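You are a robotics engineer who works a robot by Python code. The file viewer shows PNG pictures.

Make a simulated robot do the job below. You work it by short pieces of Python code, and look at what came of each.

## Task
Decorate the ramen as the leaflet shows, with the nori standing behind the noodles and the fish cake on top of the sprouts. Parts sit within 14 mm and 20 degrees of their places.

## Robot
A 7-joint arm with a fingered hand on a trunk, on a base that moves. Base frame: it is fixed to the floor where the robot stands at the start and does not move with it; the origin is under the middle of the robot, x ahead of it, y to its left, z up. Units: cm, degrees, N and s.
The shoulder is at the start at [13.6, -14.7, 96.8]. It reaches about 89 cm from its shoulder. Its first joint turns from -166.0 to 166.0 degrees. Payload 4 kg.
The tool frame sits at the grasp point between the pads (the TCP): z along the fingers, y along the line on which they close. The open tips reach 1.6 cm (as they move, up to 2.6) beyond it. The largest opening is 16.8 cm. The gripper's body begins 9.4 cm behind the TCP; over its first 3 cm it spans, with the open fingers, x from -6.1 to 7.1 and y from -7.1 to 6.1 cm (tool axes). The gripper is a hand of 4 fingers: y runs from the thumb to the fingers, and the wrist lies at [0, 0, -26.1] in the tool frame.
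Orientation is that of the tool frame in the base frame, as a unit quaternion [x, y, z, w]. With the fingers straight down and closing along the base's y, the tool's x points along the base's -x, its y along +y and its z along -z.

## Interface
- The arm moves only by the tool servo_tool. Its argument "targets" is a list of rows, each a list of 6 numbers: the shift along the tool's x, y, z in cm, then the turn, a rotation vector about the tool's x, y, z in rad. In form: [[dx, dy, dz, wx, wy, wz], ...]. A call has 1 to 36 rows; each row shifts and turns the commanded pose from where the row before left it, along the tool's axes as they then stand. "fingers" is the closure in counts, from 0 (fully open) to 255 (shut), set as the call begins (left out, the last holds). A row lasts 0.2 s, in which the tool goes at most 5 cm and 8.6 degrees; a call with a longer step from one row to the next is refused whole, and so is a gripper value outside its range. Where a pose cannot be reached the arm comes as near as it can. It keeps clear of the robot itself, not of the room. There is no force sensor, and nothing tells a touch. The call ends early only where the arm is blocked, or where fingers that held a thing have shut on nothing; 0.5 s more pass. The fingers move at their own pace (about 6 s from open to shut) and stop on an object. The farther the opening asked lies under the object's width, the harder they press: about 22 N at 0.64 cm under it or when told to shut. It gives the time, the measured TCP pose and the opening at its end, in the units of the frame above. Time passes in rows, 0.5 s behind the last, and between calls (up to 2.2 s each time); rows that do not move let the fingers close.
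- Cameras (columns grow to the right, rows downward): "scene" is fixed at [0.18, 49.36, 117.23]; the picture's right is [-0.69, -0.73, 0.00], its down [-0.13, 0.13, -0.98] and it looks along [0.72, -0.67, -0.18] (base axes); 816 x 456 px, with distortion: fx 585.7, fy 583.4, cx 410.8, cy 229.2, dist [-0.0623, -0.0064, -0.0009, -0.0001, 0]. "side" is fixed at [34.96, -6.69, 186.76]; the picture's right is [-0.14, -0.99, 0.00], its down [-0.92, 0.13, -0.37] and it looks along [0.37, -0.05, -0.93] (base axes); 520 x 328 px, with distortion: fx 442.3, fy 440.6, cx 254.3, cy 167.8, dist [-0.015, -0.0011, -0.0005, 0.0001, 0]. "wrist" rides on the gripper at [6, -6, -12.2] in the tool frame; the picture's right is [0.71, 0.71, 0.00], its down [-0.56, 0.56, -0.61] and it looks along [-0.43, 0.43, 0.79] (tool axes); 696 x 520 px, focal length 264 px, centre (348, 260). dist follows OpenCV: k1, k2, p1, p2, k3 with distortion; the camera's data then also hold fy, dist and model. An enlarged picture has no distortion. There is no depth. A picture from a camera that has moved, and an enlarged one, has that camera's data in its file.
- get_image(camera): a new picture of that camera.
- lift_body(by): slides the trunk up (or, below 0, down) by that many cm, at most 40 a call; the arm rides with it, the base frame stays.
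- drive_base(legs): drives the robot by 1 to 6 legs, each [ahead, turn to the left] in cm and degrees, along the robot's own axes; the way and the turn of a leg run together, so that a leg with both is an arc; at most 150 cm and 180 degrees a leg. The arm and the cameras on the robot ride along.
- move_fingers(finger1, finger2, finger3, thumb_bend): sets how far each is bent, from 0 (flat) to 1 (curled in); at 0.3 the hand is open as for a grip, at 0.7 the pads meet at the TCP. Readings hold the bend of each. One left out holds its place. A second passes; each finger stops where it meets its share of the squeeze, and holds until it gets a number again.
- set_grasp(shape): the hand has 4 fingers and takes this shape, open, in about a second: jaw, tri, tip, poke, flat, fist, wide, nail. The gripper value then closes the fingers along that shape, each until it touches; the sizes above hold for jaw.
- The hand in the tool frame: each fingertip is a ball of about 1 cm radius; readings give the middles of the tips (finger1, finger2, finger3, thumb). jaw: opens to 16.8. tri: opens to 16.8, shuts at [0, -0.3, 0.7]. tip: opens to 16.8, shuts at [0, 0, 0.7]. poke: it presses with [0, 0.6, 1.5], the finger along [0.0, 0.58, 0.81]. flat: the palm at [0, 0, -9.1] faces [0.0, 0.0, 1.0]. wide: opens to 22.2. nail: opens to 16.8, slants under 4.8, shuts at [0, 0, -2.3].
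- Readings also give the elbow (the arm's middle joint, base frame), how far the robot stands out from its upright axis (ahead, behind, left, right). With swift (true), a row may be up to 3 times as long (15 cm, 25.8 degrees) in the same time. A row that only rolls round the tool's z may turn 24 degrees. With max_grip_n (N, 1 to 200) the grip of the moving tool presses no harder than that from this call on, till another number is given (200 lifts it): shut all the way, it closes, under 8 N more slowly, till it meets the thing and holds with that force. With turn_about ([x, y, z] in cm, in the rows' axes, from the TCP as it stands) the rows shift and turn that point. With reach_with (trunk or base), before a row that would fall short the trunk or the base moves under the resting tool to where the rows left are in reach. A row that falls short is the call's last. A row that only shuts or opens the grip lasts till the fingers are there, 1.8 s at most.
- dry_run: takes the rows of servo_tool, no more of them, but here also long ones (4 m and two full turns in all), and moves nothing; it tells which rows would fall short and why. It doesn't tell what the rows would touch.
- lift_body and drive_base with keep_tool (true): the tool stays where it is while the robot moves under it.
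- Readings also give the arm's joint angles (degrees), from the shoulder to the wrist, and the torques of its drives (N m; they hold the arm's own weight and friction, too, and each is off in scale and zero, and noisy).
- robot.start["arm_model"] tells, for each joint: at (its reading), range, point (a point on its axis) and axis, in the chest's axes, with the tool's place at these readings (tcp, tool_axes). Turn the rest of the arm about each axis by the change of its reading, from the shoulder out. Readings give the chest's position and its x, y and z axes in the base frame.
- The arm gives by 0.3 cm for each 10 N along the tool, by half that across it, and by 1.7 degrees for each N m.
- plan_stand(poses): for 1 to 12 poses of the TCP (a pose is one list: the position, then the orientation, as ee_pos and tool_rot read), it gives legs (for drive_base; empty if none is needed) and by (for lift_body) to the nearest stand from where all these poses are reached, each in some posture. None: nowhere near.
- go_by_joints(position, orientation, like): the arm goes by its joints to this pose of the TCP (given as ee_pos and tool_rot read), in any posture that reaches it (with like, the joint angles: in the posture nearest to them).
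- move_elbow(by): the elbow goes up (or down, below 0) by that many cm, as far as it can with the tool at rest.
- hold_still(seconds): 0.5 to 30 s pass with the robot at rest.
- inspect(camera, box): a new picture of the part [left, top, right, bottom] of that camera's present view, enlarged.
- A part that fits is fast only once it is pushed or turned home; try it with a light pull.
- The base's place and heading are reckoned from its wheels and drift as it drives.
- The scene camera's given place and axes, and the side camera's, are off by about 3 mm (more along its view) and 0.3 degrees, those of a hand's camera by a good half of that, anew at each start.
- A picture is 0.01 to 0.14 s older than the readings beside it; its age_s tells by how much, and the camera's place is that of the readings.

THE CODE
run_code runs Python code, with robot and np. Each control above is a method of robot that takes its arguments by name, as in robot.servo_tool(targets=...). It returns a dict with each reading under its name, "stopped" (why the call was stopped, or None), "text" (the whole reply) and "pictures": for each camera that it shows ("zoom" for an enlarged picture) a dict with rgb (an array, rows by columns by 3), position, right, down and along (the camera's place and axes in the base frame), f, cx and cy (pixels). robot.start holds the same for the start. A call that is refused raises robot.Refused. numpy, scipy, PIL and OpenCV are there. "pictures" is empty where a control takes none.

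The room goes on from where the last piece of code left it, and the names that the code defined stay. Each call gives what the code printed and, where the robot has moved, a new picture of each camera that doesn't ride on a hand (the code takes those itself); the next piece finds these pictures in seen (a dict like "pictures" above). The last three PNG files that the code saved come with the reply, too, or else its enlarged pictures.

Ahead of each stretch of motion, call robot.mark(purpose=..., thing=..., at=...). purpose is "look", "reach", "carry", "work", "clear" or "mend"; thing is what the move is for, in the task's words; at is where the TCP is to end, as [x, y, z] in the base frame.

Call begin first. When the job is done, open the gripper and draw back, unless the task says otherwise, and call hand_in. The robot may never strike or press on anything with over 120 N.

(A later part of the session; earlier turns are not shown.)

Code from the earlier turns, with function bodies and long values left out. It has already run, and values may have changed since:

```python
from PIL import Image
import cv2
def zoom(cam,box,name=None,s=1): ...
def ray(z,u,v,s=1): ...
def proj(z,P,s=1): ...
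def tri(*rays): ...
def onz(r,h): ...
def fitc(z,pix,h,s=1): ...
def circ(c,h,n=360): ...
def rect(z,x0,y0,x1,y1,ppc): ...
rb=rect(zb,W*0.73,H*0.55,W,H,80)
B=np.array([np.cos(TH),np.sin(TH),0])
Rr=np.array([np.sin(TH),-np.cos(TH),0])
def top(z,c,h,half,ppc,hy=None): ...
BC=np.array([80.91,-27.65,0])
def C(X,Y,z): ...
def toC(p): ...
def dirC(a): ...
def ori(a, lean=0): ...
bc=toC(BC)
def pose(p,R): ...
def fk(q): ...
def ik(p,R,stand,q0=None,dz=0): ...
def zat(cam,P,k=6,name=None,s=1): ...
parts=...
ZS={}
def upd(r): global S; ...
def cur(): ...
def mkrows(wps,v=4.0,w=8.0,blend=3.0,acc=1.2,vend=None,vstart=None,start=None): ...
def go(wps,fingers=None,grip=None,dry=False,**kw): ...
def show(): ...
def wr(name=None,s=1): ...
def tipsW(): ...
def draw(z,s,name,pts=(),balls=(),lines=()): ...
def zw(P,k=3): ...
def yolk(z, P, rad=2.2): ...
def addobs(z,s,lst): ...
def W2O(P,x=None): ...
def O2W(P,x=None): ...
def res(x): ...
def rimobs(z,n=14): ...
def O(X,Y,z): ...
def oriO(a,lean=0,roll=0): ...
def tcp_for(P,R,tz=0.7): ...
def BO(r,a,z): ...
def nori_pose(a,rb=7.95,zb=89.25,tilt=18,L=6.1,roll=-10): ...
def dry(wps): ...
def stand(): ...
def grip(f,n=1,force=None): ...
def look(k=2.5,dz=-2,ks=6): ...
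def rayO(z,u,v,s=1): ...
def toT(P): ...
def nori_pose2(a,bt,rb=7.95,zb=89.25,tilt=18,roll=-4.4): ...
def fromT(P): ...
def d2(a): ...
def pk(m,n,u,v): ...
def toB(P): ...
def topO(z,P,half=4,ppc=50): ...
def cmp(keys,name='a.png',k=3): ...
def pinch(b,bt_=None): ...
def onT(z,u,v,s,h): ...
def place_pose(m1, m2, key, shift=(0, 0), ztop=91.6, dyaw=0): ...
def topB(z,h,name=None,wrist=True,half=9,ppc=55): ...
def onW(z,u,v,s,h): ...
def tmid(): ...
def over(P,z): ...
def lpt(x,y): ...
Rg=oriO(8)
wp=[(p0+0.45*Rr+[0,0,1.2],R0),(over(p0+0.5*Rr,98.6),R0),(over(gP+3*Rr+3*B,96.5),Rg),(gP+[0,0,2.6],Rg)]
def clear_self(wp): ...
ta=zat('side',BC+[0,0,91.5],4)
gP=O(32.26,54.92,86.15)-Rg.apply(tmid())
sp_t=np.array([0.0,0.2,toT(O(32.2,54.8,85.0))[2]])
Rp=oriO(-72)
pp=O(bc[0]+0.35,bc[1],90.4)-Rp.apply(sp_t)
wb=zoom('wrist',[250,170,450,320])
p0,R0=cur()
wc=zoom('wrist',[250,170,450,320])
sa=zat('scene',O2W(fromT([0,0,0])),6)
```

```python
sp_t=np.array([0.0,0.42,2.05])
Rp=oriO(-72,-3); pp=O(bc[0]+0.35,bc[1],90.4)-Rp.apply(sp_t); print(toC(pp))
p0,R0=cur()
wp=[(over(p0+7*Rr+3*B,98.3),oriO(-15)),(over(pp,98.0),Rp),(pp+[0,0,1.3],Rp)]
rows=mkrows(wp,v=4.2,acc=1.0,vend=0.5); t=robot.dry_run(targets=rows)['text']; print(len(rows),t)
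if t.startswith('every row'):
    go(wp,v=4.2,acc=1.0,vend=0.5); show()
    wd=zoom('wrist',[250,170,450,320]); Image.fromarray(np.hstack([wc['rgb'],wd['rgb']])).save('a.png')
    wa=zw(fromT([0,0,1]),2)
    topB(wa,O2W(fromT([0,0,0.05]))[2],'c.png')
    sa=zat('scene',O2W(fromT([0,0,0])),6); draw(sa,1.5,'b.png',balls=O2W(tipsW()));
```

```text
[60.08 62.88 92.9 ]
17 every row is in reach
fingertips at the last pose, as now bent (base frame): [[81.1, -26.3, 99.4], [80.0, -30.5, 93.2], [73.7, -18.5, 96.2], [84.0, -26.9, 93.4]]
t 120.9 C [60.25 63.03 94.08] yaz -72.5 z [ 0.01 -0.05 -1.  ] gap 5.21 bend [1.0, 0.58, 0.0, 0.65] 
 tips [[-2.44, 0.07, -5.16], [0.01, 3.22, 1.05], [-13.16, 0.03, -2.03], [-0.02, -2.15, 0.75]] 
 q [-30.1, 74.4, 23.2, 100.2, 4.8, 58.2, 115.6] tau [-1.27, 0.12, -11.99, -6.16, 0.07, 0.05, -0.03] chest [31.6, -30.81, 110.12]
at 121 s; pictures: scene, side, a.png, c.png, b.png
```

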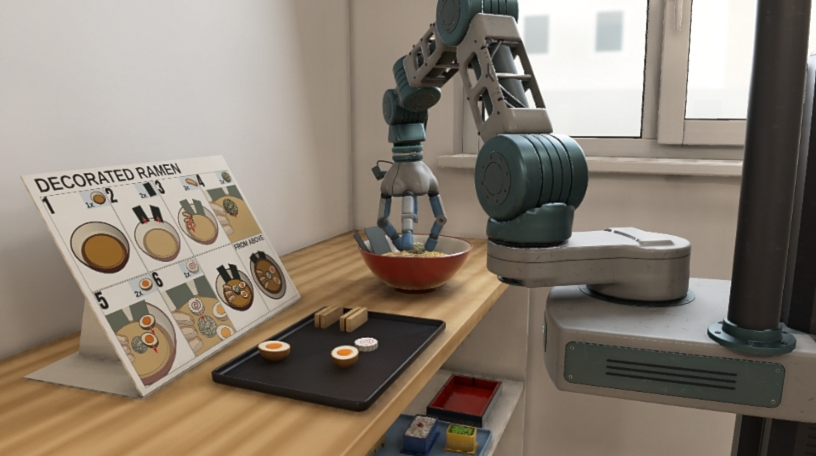

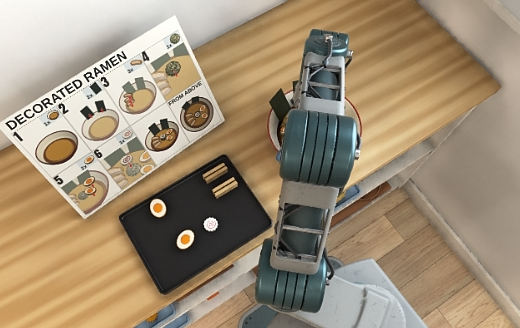

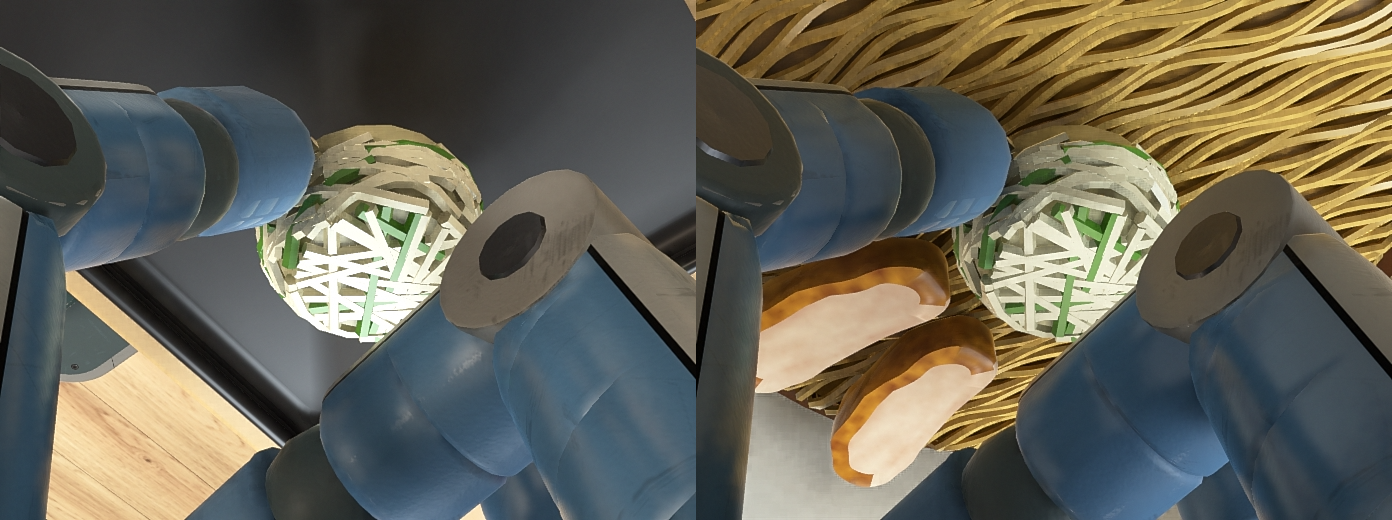

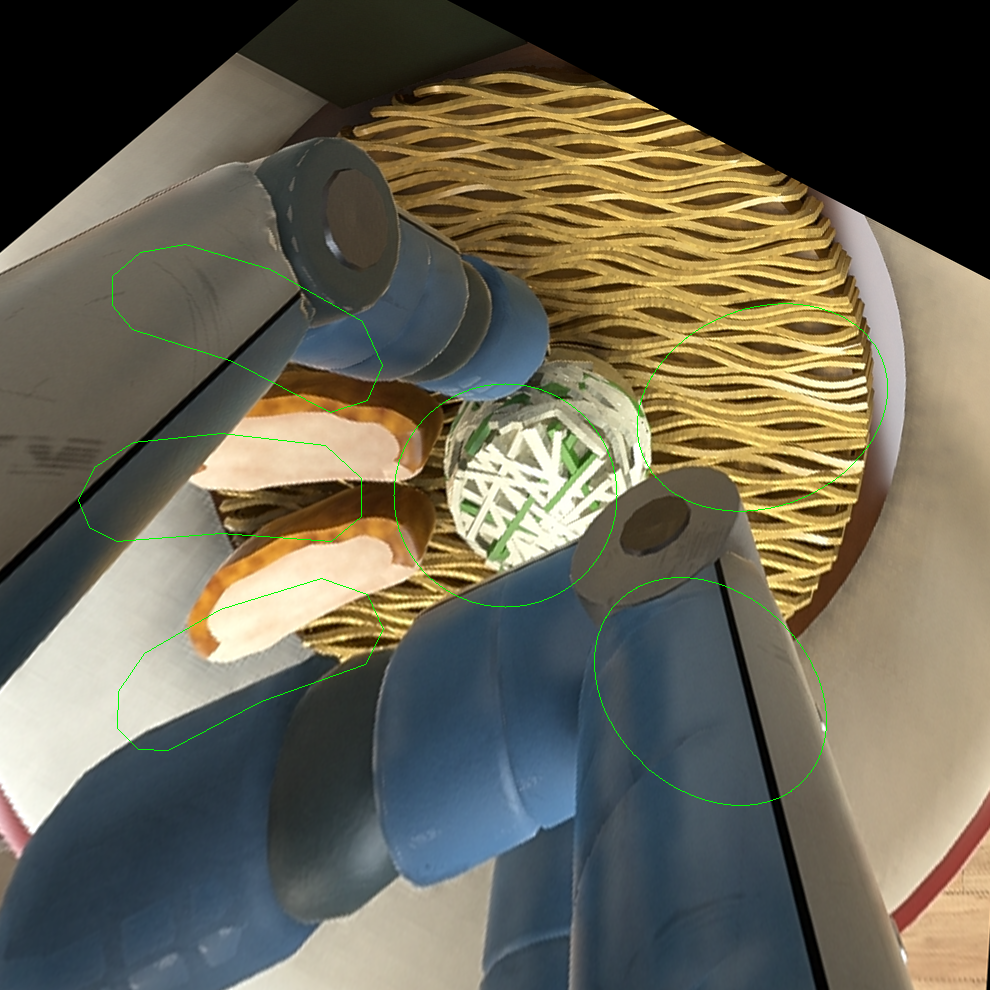

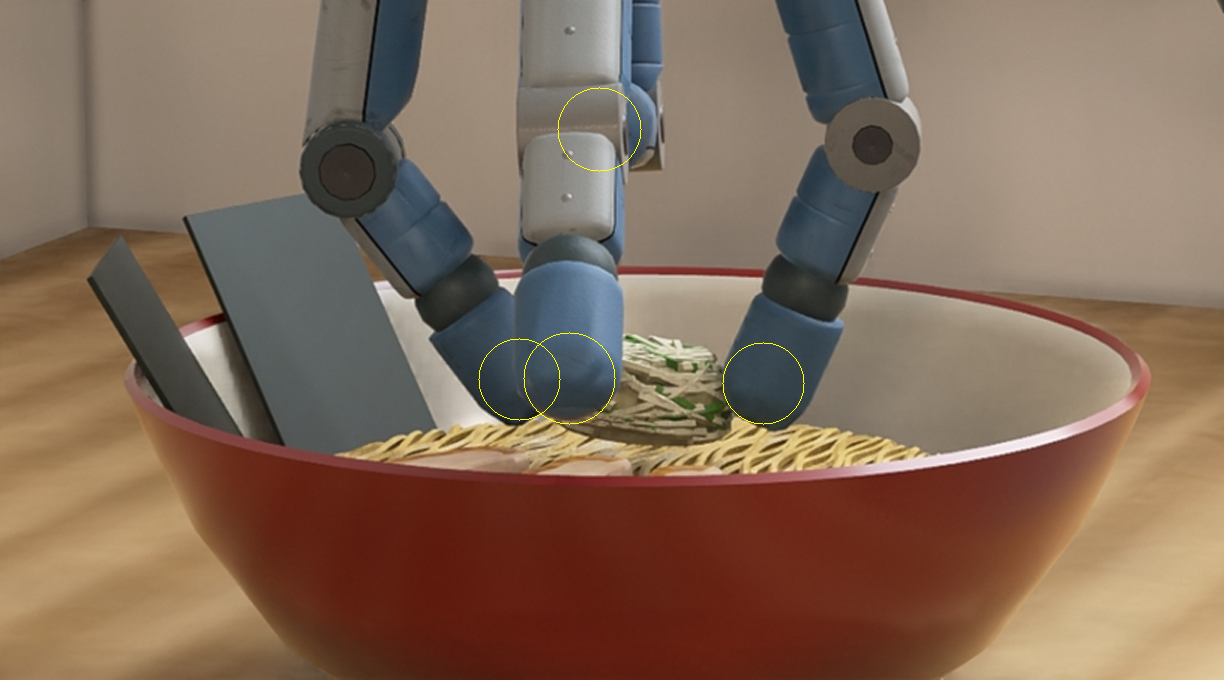

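```python
go([(pp+0.05*Rr+[0,0,0.03],Rp)],v=0.6,acc=0.25); show()
wd=zoom('wrist',[250,170,450,320])
robot.mark(purpose='clear',thing='sprouts',at=[float(x) for x in pp+[0,0,5.5]])
pinch(0.57,0.595); show()
we=zoom('wrist',[250,170,450,320]); Image.fromarray(np.hstack([wd['rgb'],we['rgb']])).save('a.png')
wa=zw(fromT([0,0,1]),2); topB(wa,92.37,'c.png')
sa=zat('scene',O2W(fromT([0,0,0])),6); draw(sa,1.5,'b.png',balls=O2W(tipsW()));
```

```text
t 122.0 C [60.11 62.78 93.02] yaz -72.5 z [ 0.02 -0.05 -1.  ] gap 5.24 bend [1.0, 0.58, 0.0, 0.65] 
 tips [[-2.44, 0.07, -5.16], [0.01, 3.22, 1.05], [-13.16, 0.03, -2.03], [-0.02, -2.15, 0.75]] 
 q [-30.4, 74.8, 23.9, 101.3, 4.7, 56.3, 115.7] tau [-0.78, 0.41, -11.36, -5.54, 0.34, 0.09, -0.05] chest [31.59, -30.8, 110.13]
123.3 [1.0, 0.56, 0.0, 0.6] [[-2.44, 0.07, -5.16], [-0.01, 3.88, 1.05], [-13.16, 0.03, -2.03], [-0.03, -3.05, 0.6]]
t 123.3 C [60.17 62.78 93.01] yaz -72.5 z [ 0.01 -0.05 -1.  ] gap 5.48 bend [1.0, 0.56, 0.0, 0.6] 
 tips [[-2.44, 0.07, -5.16], [-0.01, 3.88, 1.05], [-13.16, 0.03, -2.03], [-0.03, -3.05, 0.6]] 
 q [-30.4, 74.9, 24.0, 101.5, 4.6, 56.1, 115.7] tau [-0.81, -0.14, -12.89, -6.45, 0.04, 0.12, -0.06] chest [31.6, -30.81, 110.12]
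at 123 s; pictures: scene, side, a.png, c.png, b.png
```

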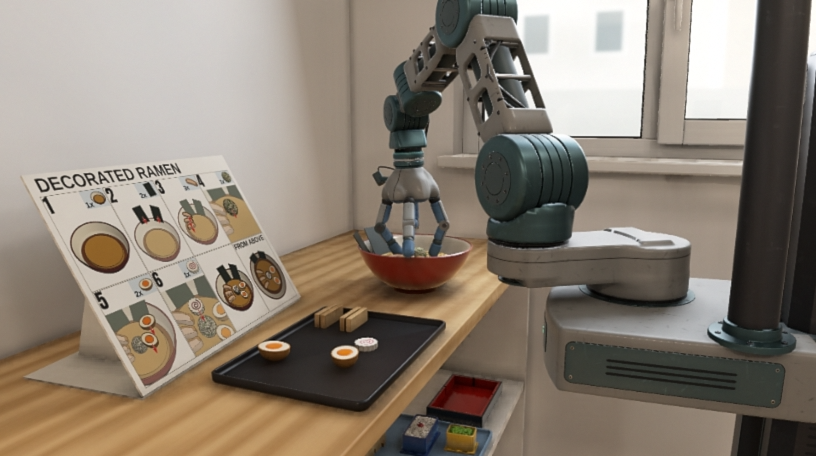

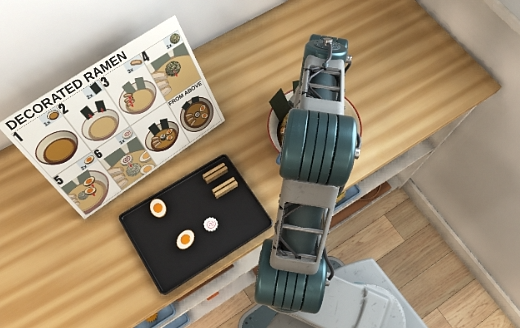

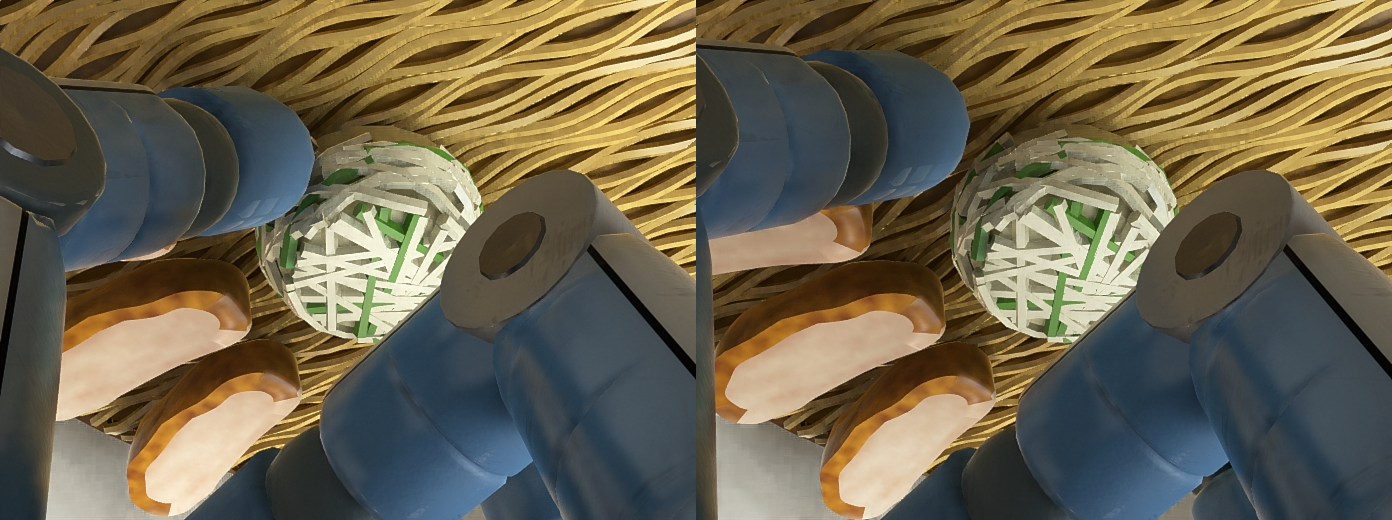

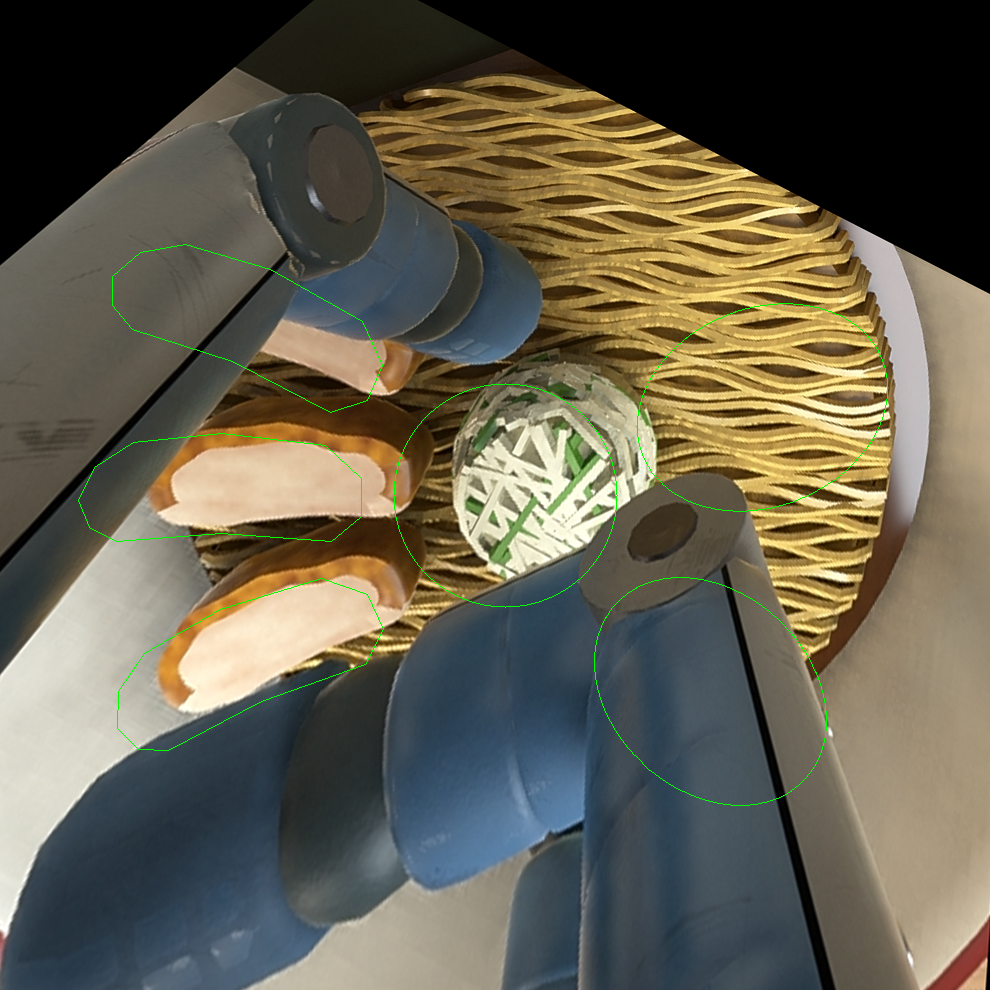

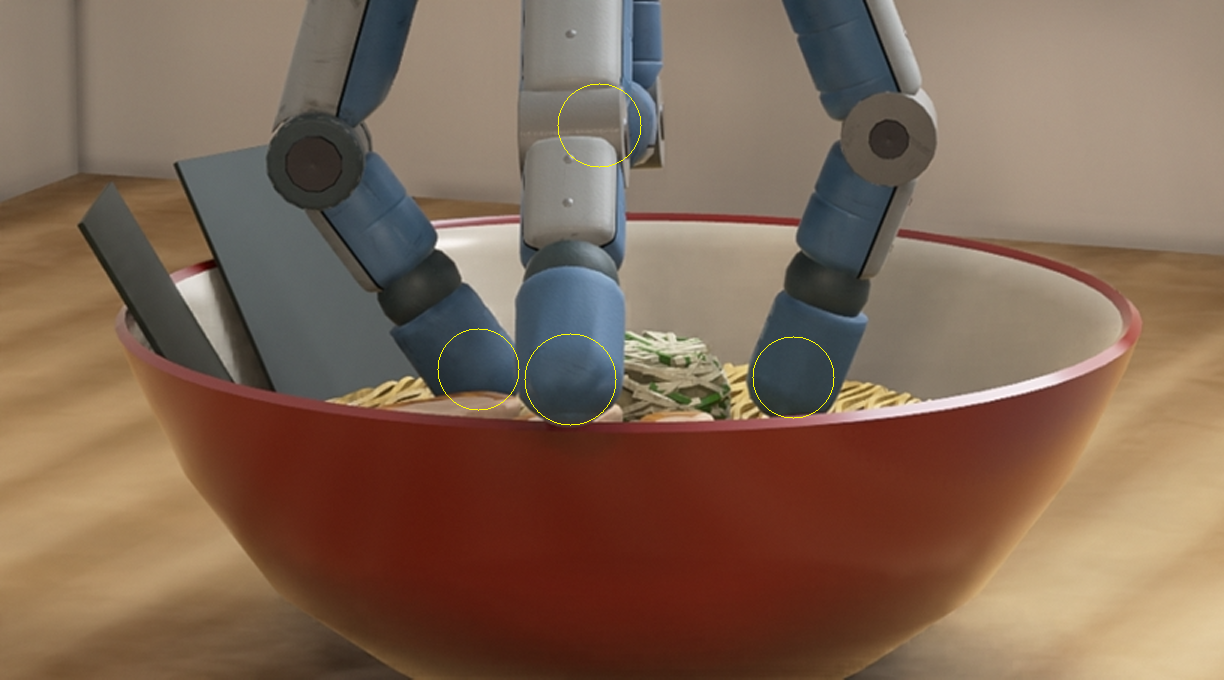

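```python
def fitell(im,c,thr,ppc,half,chan=0):
    m=(im[...,chan]>thr).astype('uint8'); cs,_=cv2.findContours(m,cv2.RETR_EXTERNAL,cv2.CHAIN_APPROX_NONE)
    cc=[x for x in cs if cv2.pointPolygonTest(x,c,False)>0][0]; (u,v),(a,b),an=cv2.fitEllipse(cc)
    return np.array([u/ppc-half,half-v/ppc]),a/ppc,b/ppc,(90-an)
for k in ('egg1','egg2','fish'):
    p=parts[k]; print(k,fitell(top(ZS[k],C(*p),p[2],4,50),(200,200),205,50,4,2))
for c in ((590,537),(559,705)):
    m=(rb[...,2]>120).astype('uint8'); cs,_=cv2.findContours(m,cv2.RETR_LIST,cv2.CHAIN_APPROX_NONE)
    cc=[x for x in cs if cv2.pointPolygonTest(x,c,False)>0 and 7000<cv2.contourArea(x)<20000][0]; (u,v),(a,b),an=cv2.fitEllipse(cc); print((u-433)/32.5,(588-v)/32.5,a/32.5,b/32.5,90-an)
Rg=oriO(-66); gP=O(19.77,56.43,86.55)-Rg.apply([0,0.25,0.75])
p0,R0=cur()
wp=[(over(p0,98.3),R0),(over(gP+5*Rr+1*B,96.5),Rg),(gP+[0,0,2.2],Rg)]
go(wp+[(gP,Rg)],dry=True); clear_self(wp)
```

```text
egg1 (array([-0.03,  0.04]), 3.3328231811523437, 4.434749145507812, 84.98294973373413)
egg2 (array([-0.01,  0.05]), 3.341023254394531, 4.44703125, 24.068466186523438)
fish (array([-0.03,  0.01]), 3.148437194824219, 3.221379699707031, -53.30610656738281)
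4.8445350060096155 1.5885779747596154 3.2273385854867787 4.2832749586838945 19.787261962890625
3.8535400390625 -3.6105506310096156 3.181843449519231 4.315170053335336 -42.72785949707031
16 every row is in reach
fingertips at the last pose, as now bent (base frame): [[59.4, 7.4, 92.8], [58.6, 3.0, 86.5], [51.5, 14.6, 89.5], [63.3, 8.1, 87.0]]
[(27.5, 95), (27.5, 97), (27.1, 99), (26.1, 100), (25.1, 99), (24.4, 99), (24.1, 99), (24.2, 99), (24.6, 99), (25.4, 98), (26.6, 98), (28.0, 98), (29.4, 96), (30.2, 94), (30.8, 92), (31.1, 92)] [-73.  66.  14. 124.  -0.  42. 165.]
at 123 s; pictures: scene, side
```

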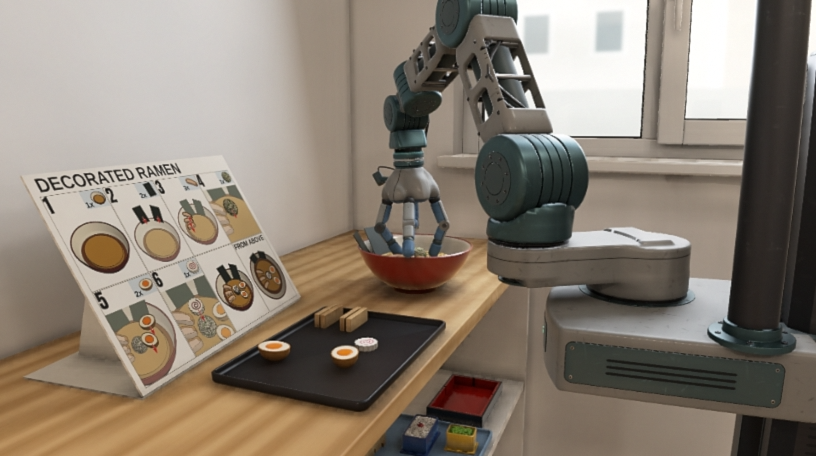

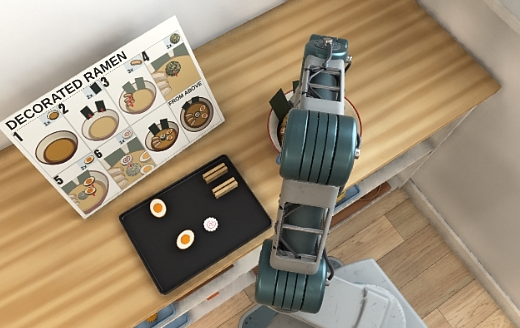

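```python
EG={'A':((4.85,1.6),20),'B':((3.88,-3.6),-43)}
robot.mark(purpose='reach',thing='egg half',at=[float(x) for x in gP])
go(wp,v=4.2,acc=1.0,vstart=0.4,vend=0.5); show()
cmp(['egg2'])
sa=zat('scene',O2W(fromT([0,0,1])),6); draw(sa,1.5,'b.png',balls=O2W(tipsW()))
ta=zat('side',BC+[0,0,91.5],4); topB(ta,92.37,'c.png',False);
```

```text
t 127.9 C [20.45 58.   89.59] yaz -67.0 z [ 0.01 -0.   -1.  ] gap 5.57 bend [1.0, 0.56, 0.0, 0.59] 
 tips [[-2.44, 0.07, -5.16], [0.02, 3.89, 0.64], [-13.16, 0.03, -2.03], [0.0, -3.16, 0.52]] 
 q [-73.6, 66.0, 15.5, 122.7, 0.7, 42.0, 165.4] tau [-0.32, -0.23, -10.3, -5.52, 0.09, -0.05, -0.06] chest [31.66, -30.86, 110.27]
at 128 s; pictures: scene, side, a.png, b.png, c.png
```

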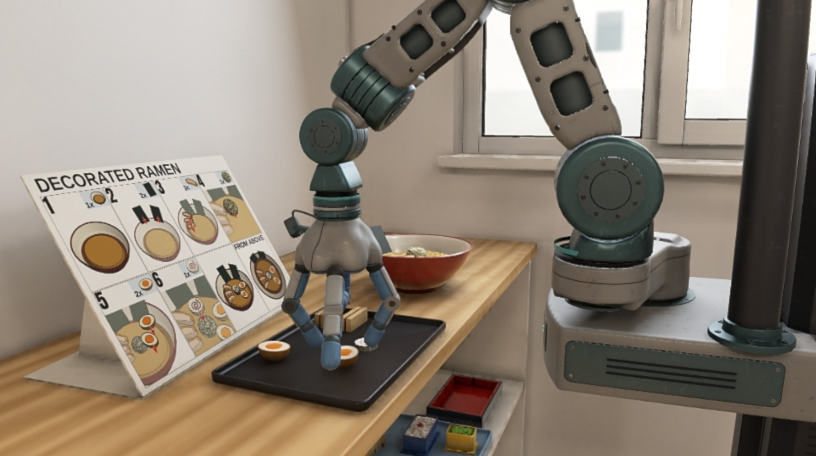

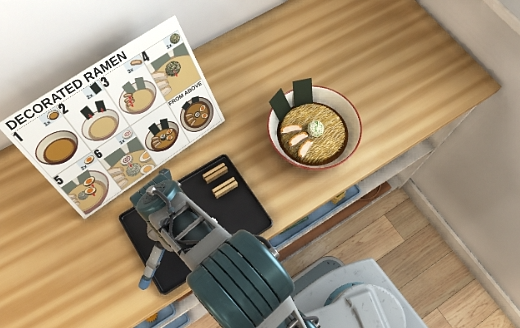

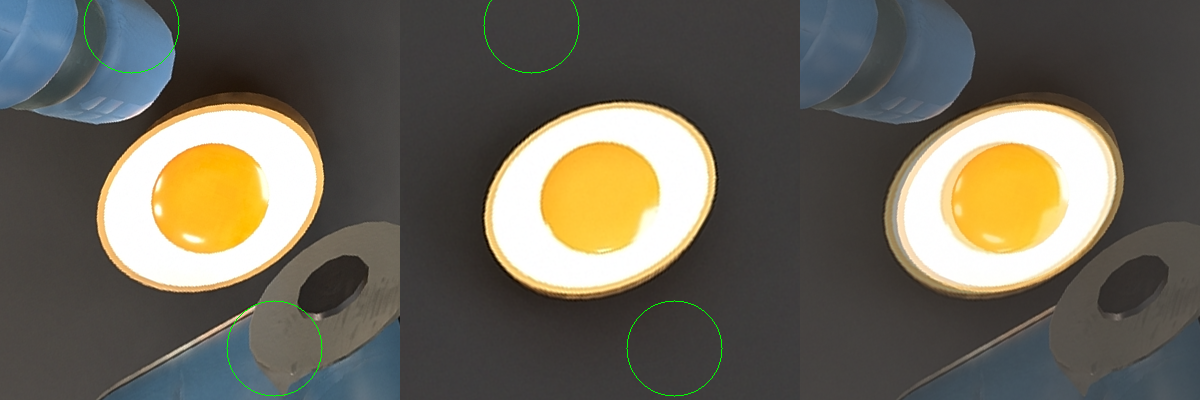

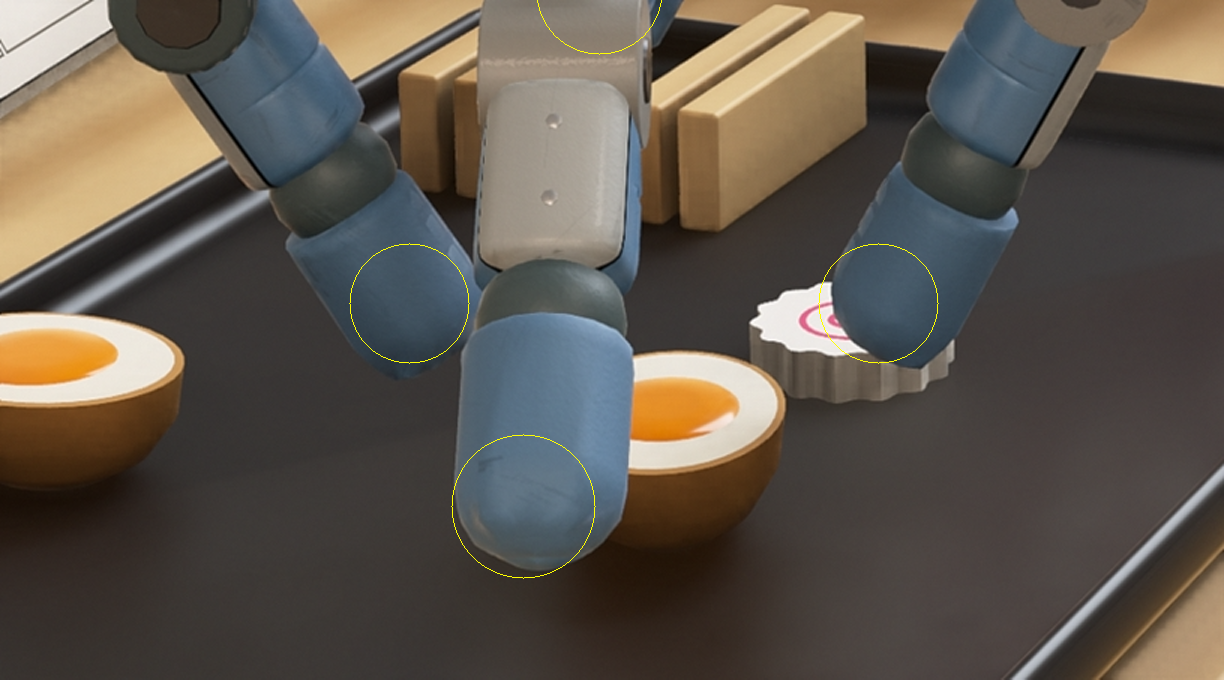

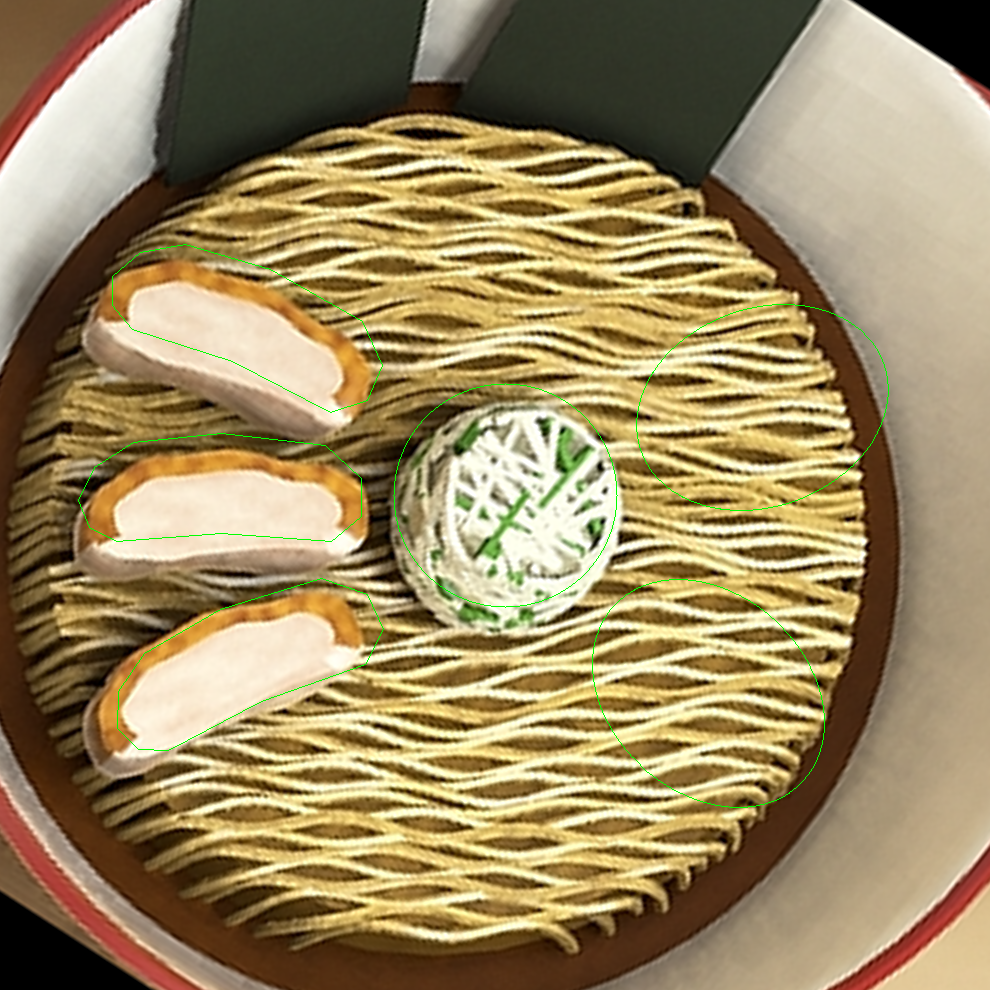

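```python
gP=O(19.95,56.47,86.62)-Rg.apply(tmid()); print(toC(gP))
go([(gP,Rg)],v=0.9,acc=0.3); show()
pinch(0.65,0.68); show()
cmp(['egg2'])
sa=zat('scene',O2W(fromT([0,0,0])),6); draw(sa,1.5,'b.png',balls=O2W(tipsW()));
```

```text
[20.58 57.81 87.72]
t 129.2 C [20.41 57.76 87.94] yaz -67.0 z [-0.    0.01 -1.  ] gap 5.57 bend [1.0, 0.56, 0.0, 0.59] 
 tips [[-2.44, 0.07, -5.16], [0.02, 3.89, 0.64], [-13.16, 0.03, -2.03], [0.0, -3.16, 0.52]] 
 q [-73.5, 66.5, 17.5, 124.2, -0.1, 38.0, 165.4] tau [-1.01, 0.05, -10.71, -5.38, 0.03, -0.07, -0.08] chest [31.66, -30.86, 110.27]
130.5 [1.0, 0.58, 0.0, 0.65] [[-2.44, 0.07, -5.16], [-0.03, 3.39, 0.91], [-13.16, 0.03, -2.03], [0.04, -2.61, 1.0]]
t 130.5 C [20.41 57.74 87.97] yaz -67.0 z [-0.    0.01 -1.  ] gap 5.57 bend [1.0, 0.58, 0.0, 0.65] 
 tips [[-2.44, 0.07, -5.16], [-0.03, 3.39, 0.91], [-13.16, 0.03, -2.03], [0.04, -2.61, 1.0]] 
 q [-73.5, 66.5, 17.5, 124.2, -0.1, 38.0, 165.4] tau [-0.65, -0.38, -10.24, -5.44, 0.03, 0.04, -0.03] chest [31.65, -30.87, 110.27]
at 131 s; pictures: scene, side, a.png, b.png
```

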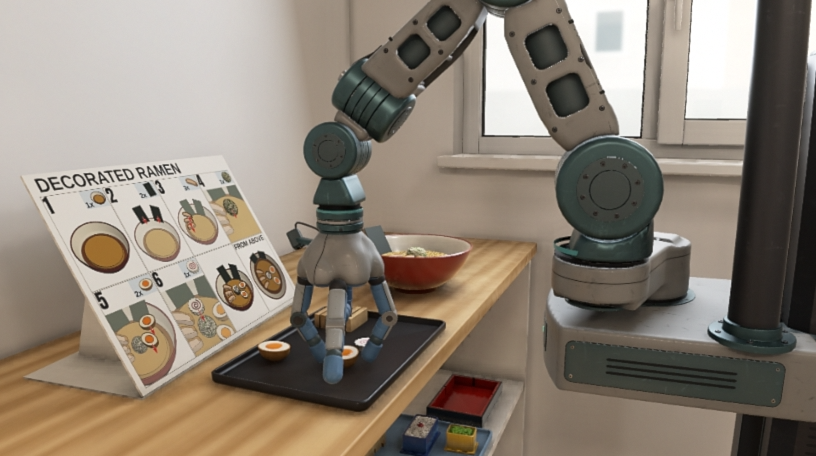

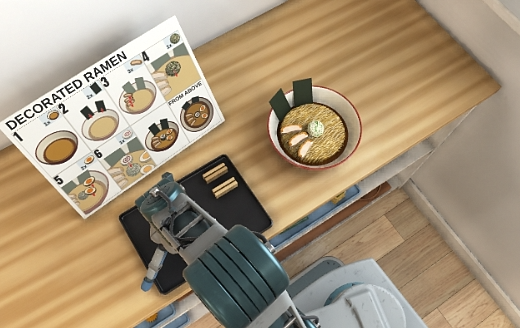

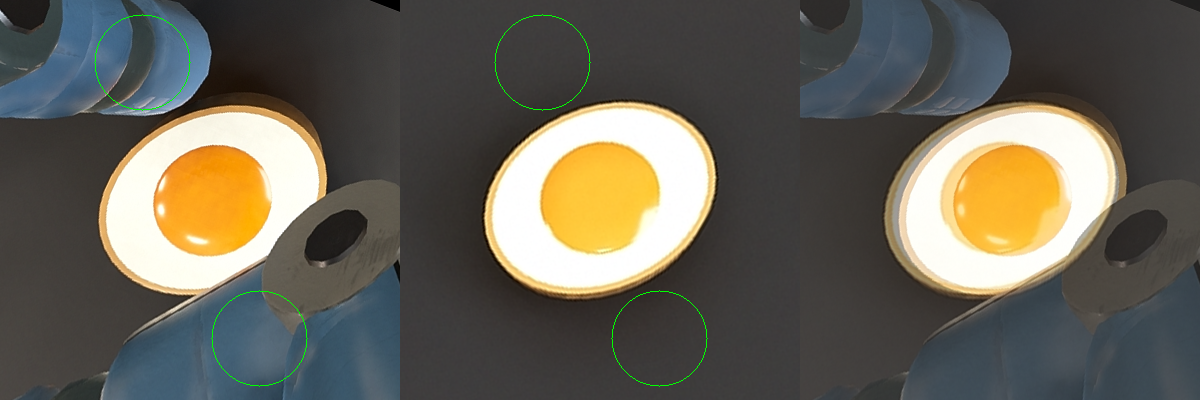

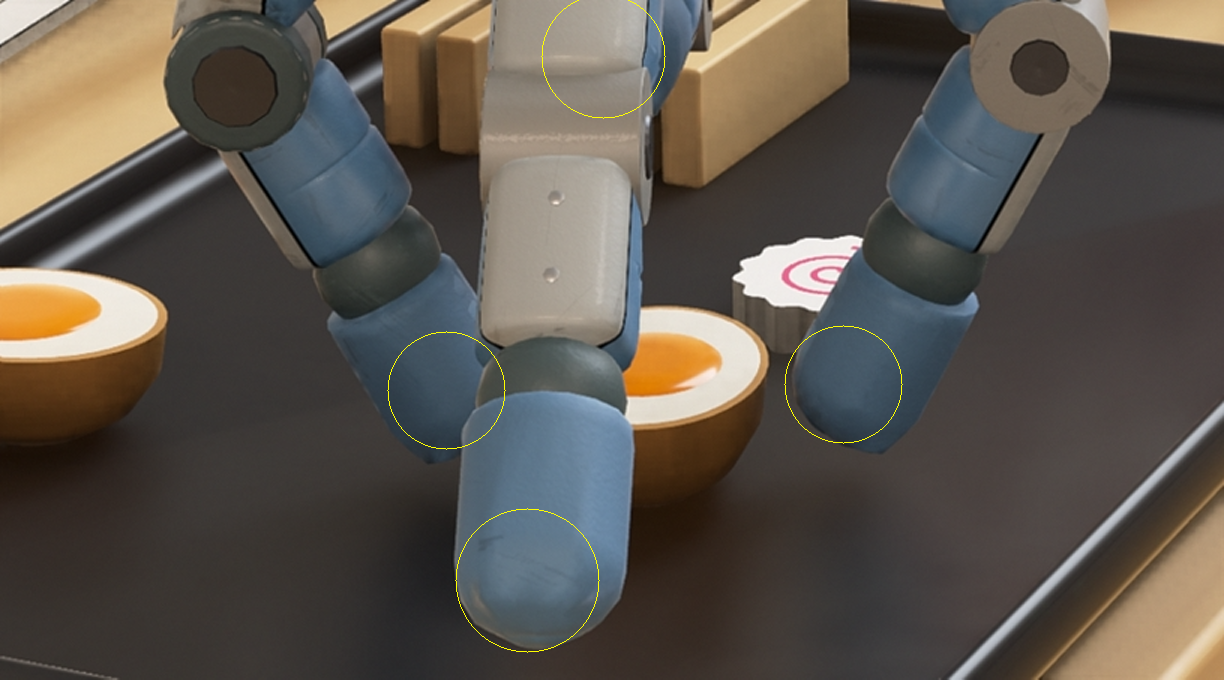

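```python
upd(robot.servo_tool(targets=[[0.2,0,0,0,0,0],[0]*6,[0]*6])); show()
cmp(['egg2'])
wb=zoom('wrist',[250,170,450,320])
sa=zat('scene',O2W(fromT([0,0,0])),6); draw(sa,1.5,'b.png',balls=O2W(tipsW()));
```

```text
t 131.6 C [20.61 57.85 87.98] yaz -67.0 z [-0.    0.01 -1.  ] gap 5.14 bend [1.0, 0.58, 0.0, 0.68] 
 tips [[-2.44, 0.07, -5.16], [0.01, 3.37, 0.98], [-13.16, 0.03, -2.03], [-0.02, -1.59, 0.78]] 
 q [-73.3, 66.6, 17.5, 124.2, -0.1, 38.0, 165.1] tau [-0.56, -0.39, -10.09, -5.58, 0.08, 0.13, -0.02] chest [31.65, -30.87, 110.27]
at 132 s; pictures: scene, side, a.png, b.png
```

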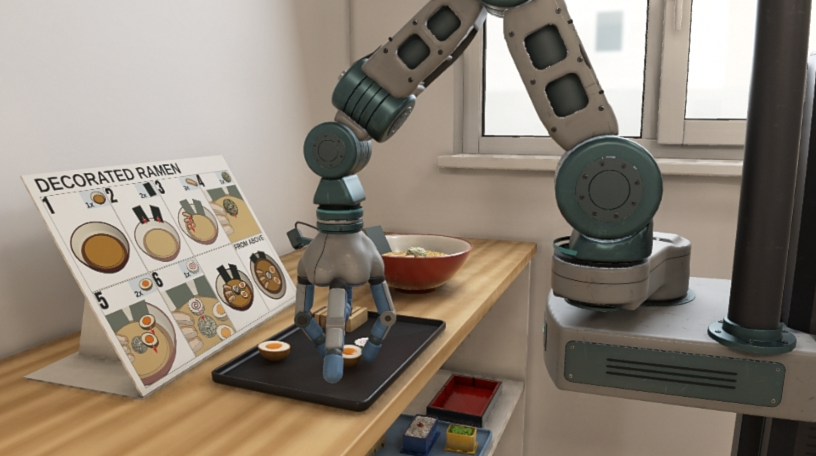

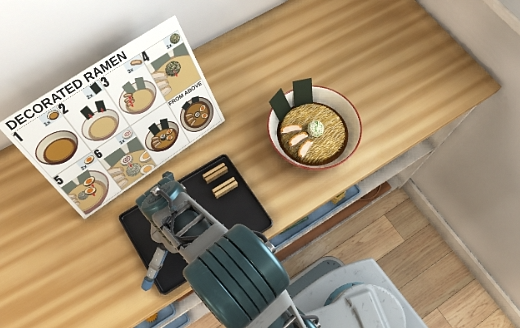

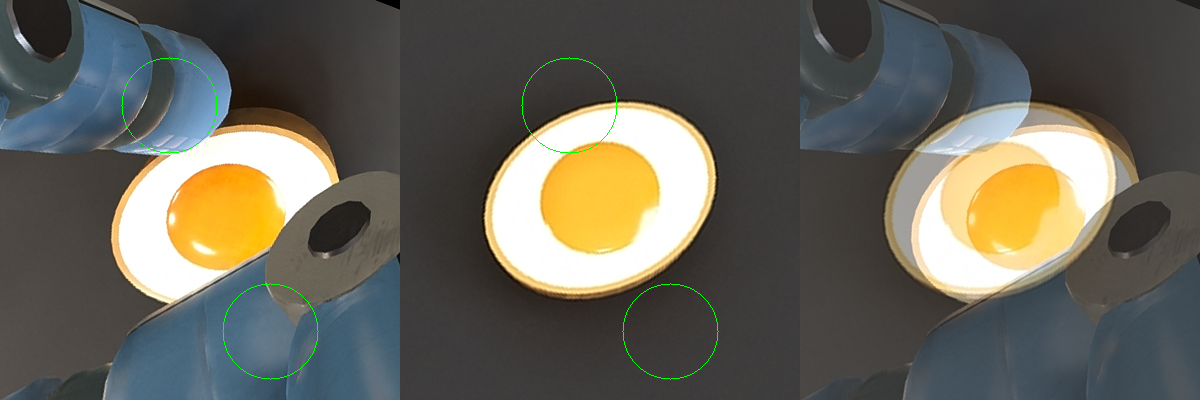

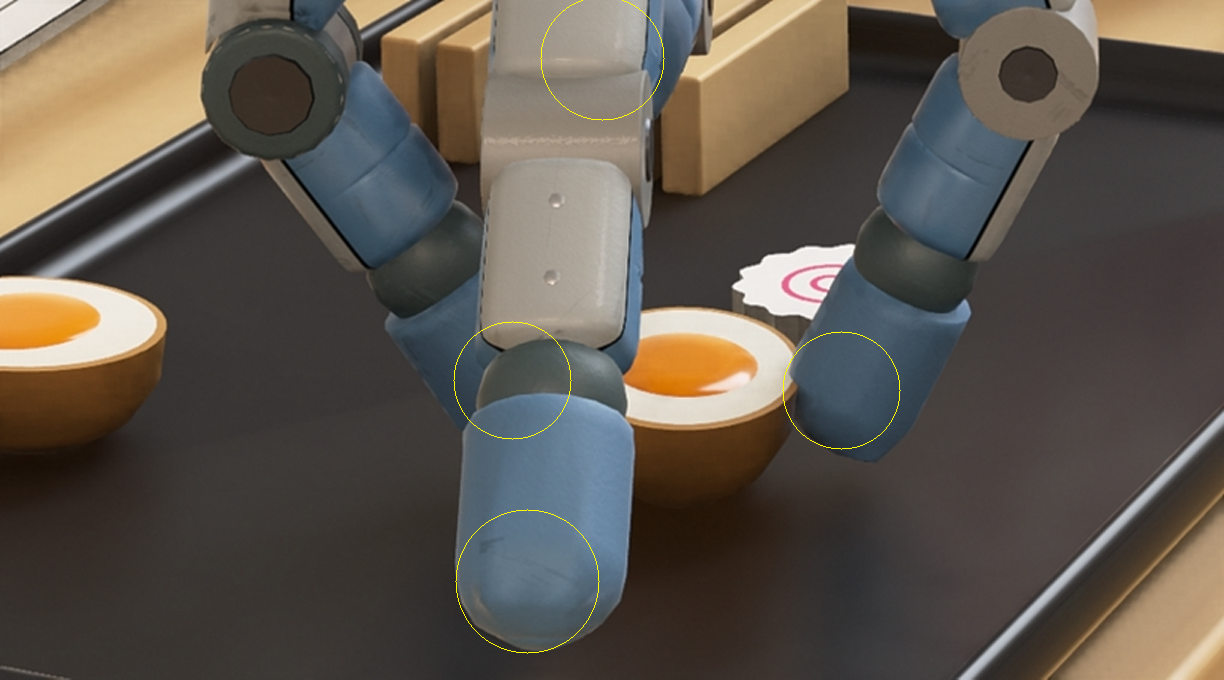

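```python
pinch(0.66,0.73)
wb=zoom('wrist',[250,170,450,320])
robot.mark(purpose='carry',thing='egg half',at=[float(x) for x in O(bc[0]+4.8,bc[1]+2.7,92.9)])
p0,R0=cur(); eb_z=toT(O(20,56,85.0))[2]; print(eb_z)
go([(p0+[0,0,3],R0)],v=1.5,acc=0.8,vstart=0.3); show()
wc=zoom('wrist',[250,170,450,320])
Image.fromarray(np.hstack([wb['rgb'],wc['rgb']])).save('a.png')
sa=zat('scene',O2W(fromT([0,0,0])),6); draw(sa,1.5,'b.png',balls=O2W(tipsW()));
```

```text
132.5 [1.0, 0.58, 0.0, 0.68] [[-2.44, 0.07, -5.16], [-0.03, 3.38, 0.98], [-13.16, 0.03, -2.03], [-0.02, -1.59, 0.78]]
2.4782169073050735
t 133.8 C [20.68 57.96 91.  ] yaz -66.9 z [-0.    0.01 -1.  ] gap 5.16 bend [1.0, 0.57, 0.0, 0.68] 
 tips [[-2.44, 0.07, -5.16], [-0.01, 3.32, 1.03], [-13.16, 0.03, -2.03], [-0.02, -1.59, 0.78]] 
 q [-72.9, 66.3, 12.7, 123.1, -0.2, 43.8, 165.0] tau [-0.39, -0.84, -9.28, -6.18, -0.08, 0.14, -0.06] chest [31.66, -30.87, 110.27]
at 134 s; pictures: scene, side, a.png, b.png
```

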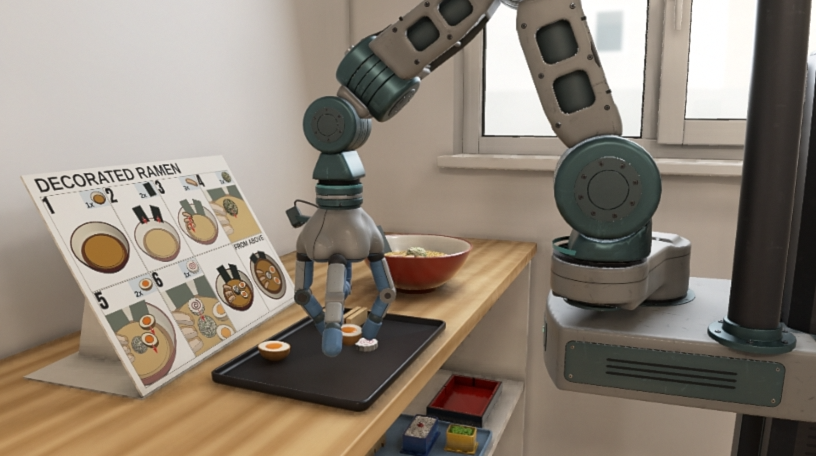

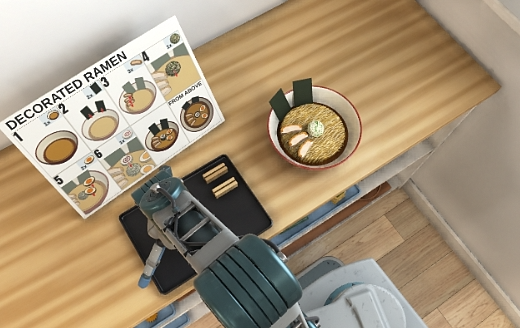

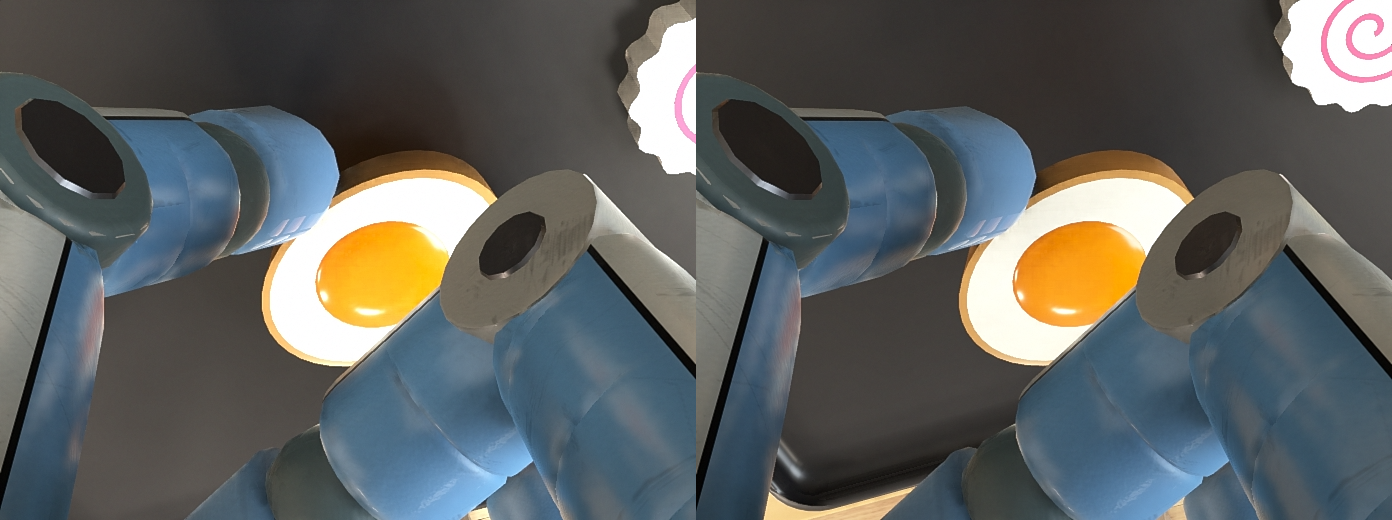

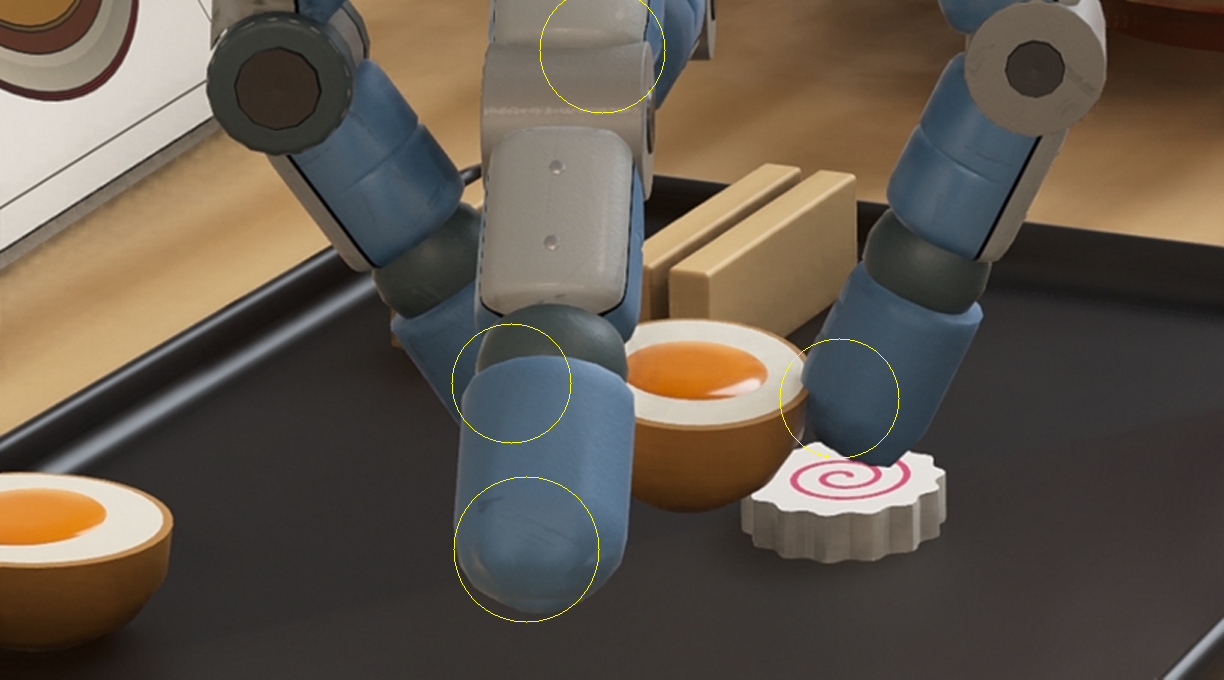

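```python
e_t=onT(wc,386,274,1,0.6); print(e_t)
Rp=oriO(-70); pp=O(bc[0]+5.0,bc[1]+1.9,90.42+1.88)-Rp.apply(e_t); print(toC(pp))
p0,R0=cur()
wp=[(over(p0+9*Rr+2*B,98.8),R0),(over(pp,98.6),Rp),(pp+[0,0,1.2],Rp)]
rows=mkrows(wp,v=4.2,acc=1.0,vend=0.4); t=robot.dry_run(targets=rows)['text']; print(len(rows),t)
if t.startswith('every row'):
    go(wp,v=4.2,acc=1.0,vend=0.4); show()
    wd=zoom('wrist',[250,170,450,320]); Image.fromarray(np.hstack([wc['rgb'],wd['rgb']])).save('a.png')
    wa=zw(fromT([0,0,1]),2)
    topB(wa,O2W(fromT(e_t))[2],'c.png')
    sa=zat('scene',O2W(fromT([0,0,0])),6); draw(sa,1.5,'b.png',balls=O2W(tipsW()));
```

```text
[0.3  0.96 0.6 ]
[64.31 65.03 93.36]
20 every row is in reach
fingertips at the last pose, as now bent (base frame): [[84.3, -29.4, 99.5], [83.6, -33.5, 93.3], [76.9, -21.7, 96.4], [87.1, -30.0, 93.5]]
t 138.1 C [64.23 65.1  94.36] yaz -70.7 z [-0.   -0.01 -1.  ] gap 5.16 bend [1.0, 0.57, 0.0, 0.68] 
 tips [[-2.44, 0.07, -5.16], [-0.01, 3.32, 1.03], [-13.16, 0.03, -2.03], [-0.02, -1.59, 0.78]] 
 q [-24.2, 72.3, 27.4, 93.4, 0.4, 59.7, 113.6] tau [-0.92, 0.06, -13.61, -6.55, -0.01, 0.01, -0.04] chest [31.66, -30.87, 110.3]
at 138 s; pictures: scene, side, a.png, c.png, b.png
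```

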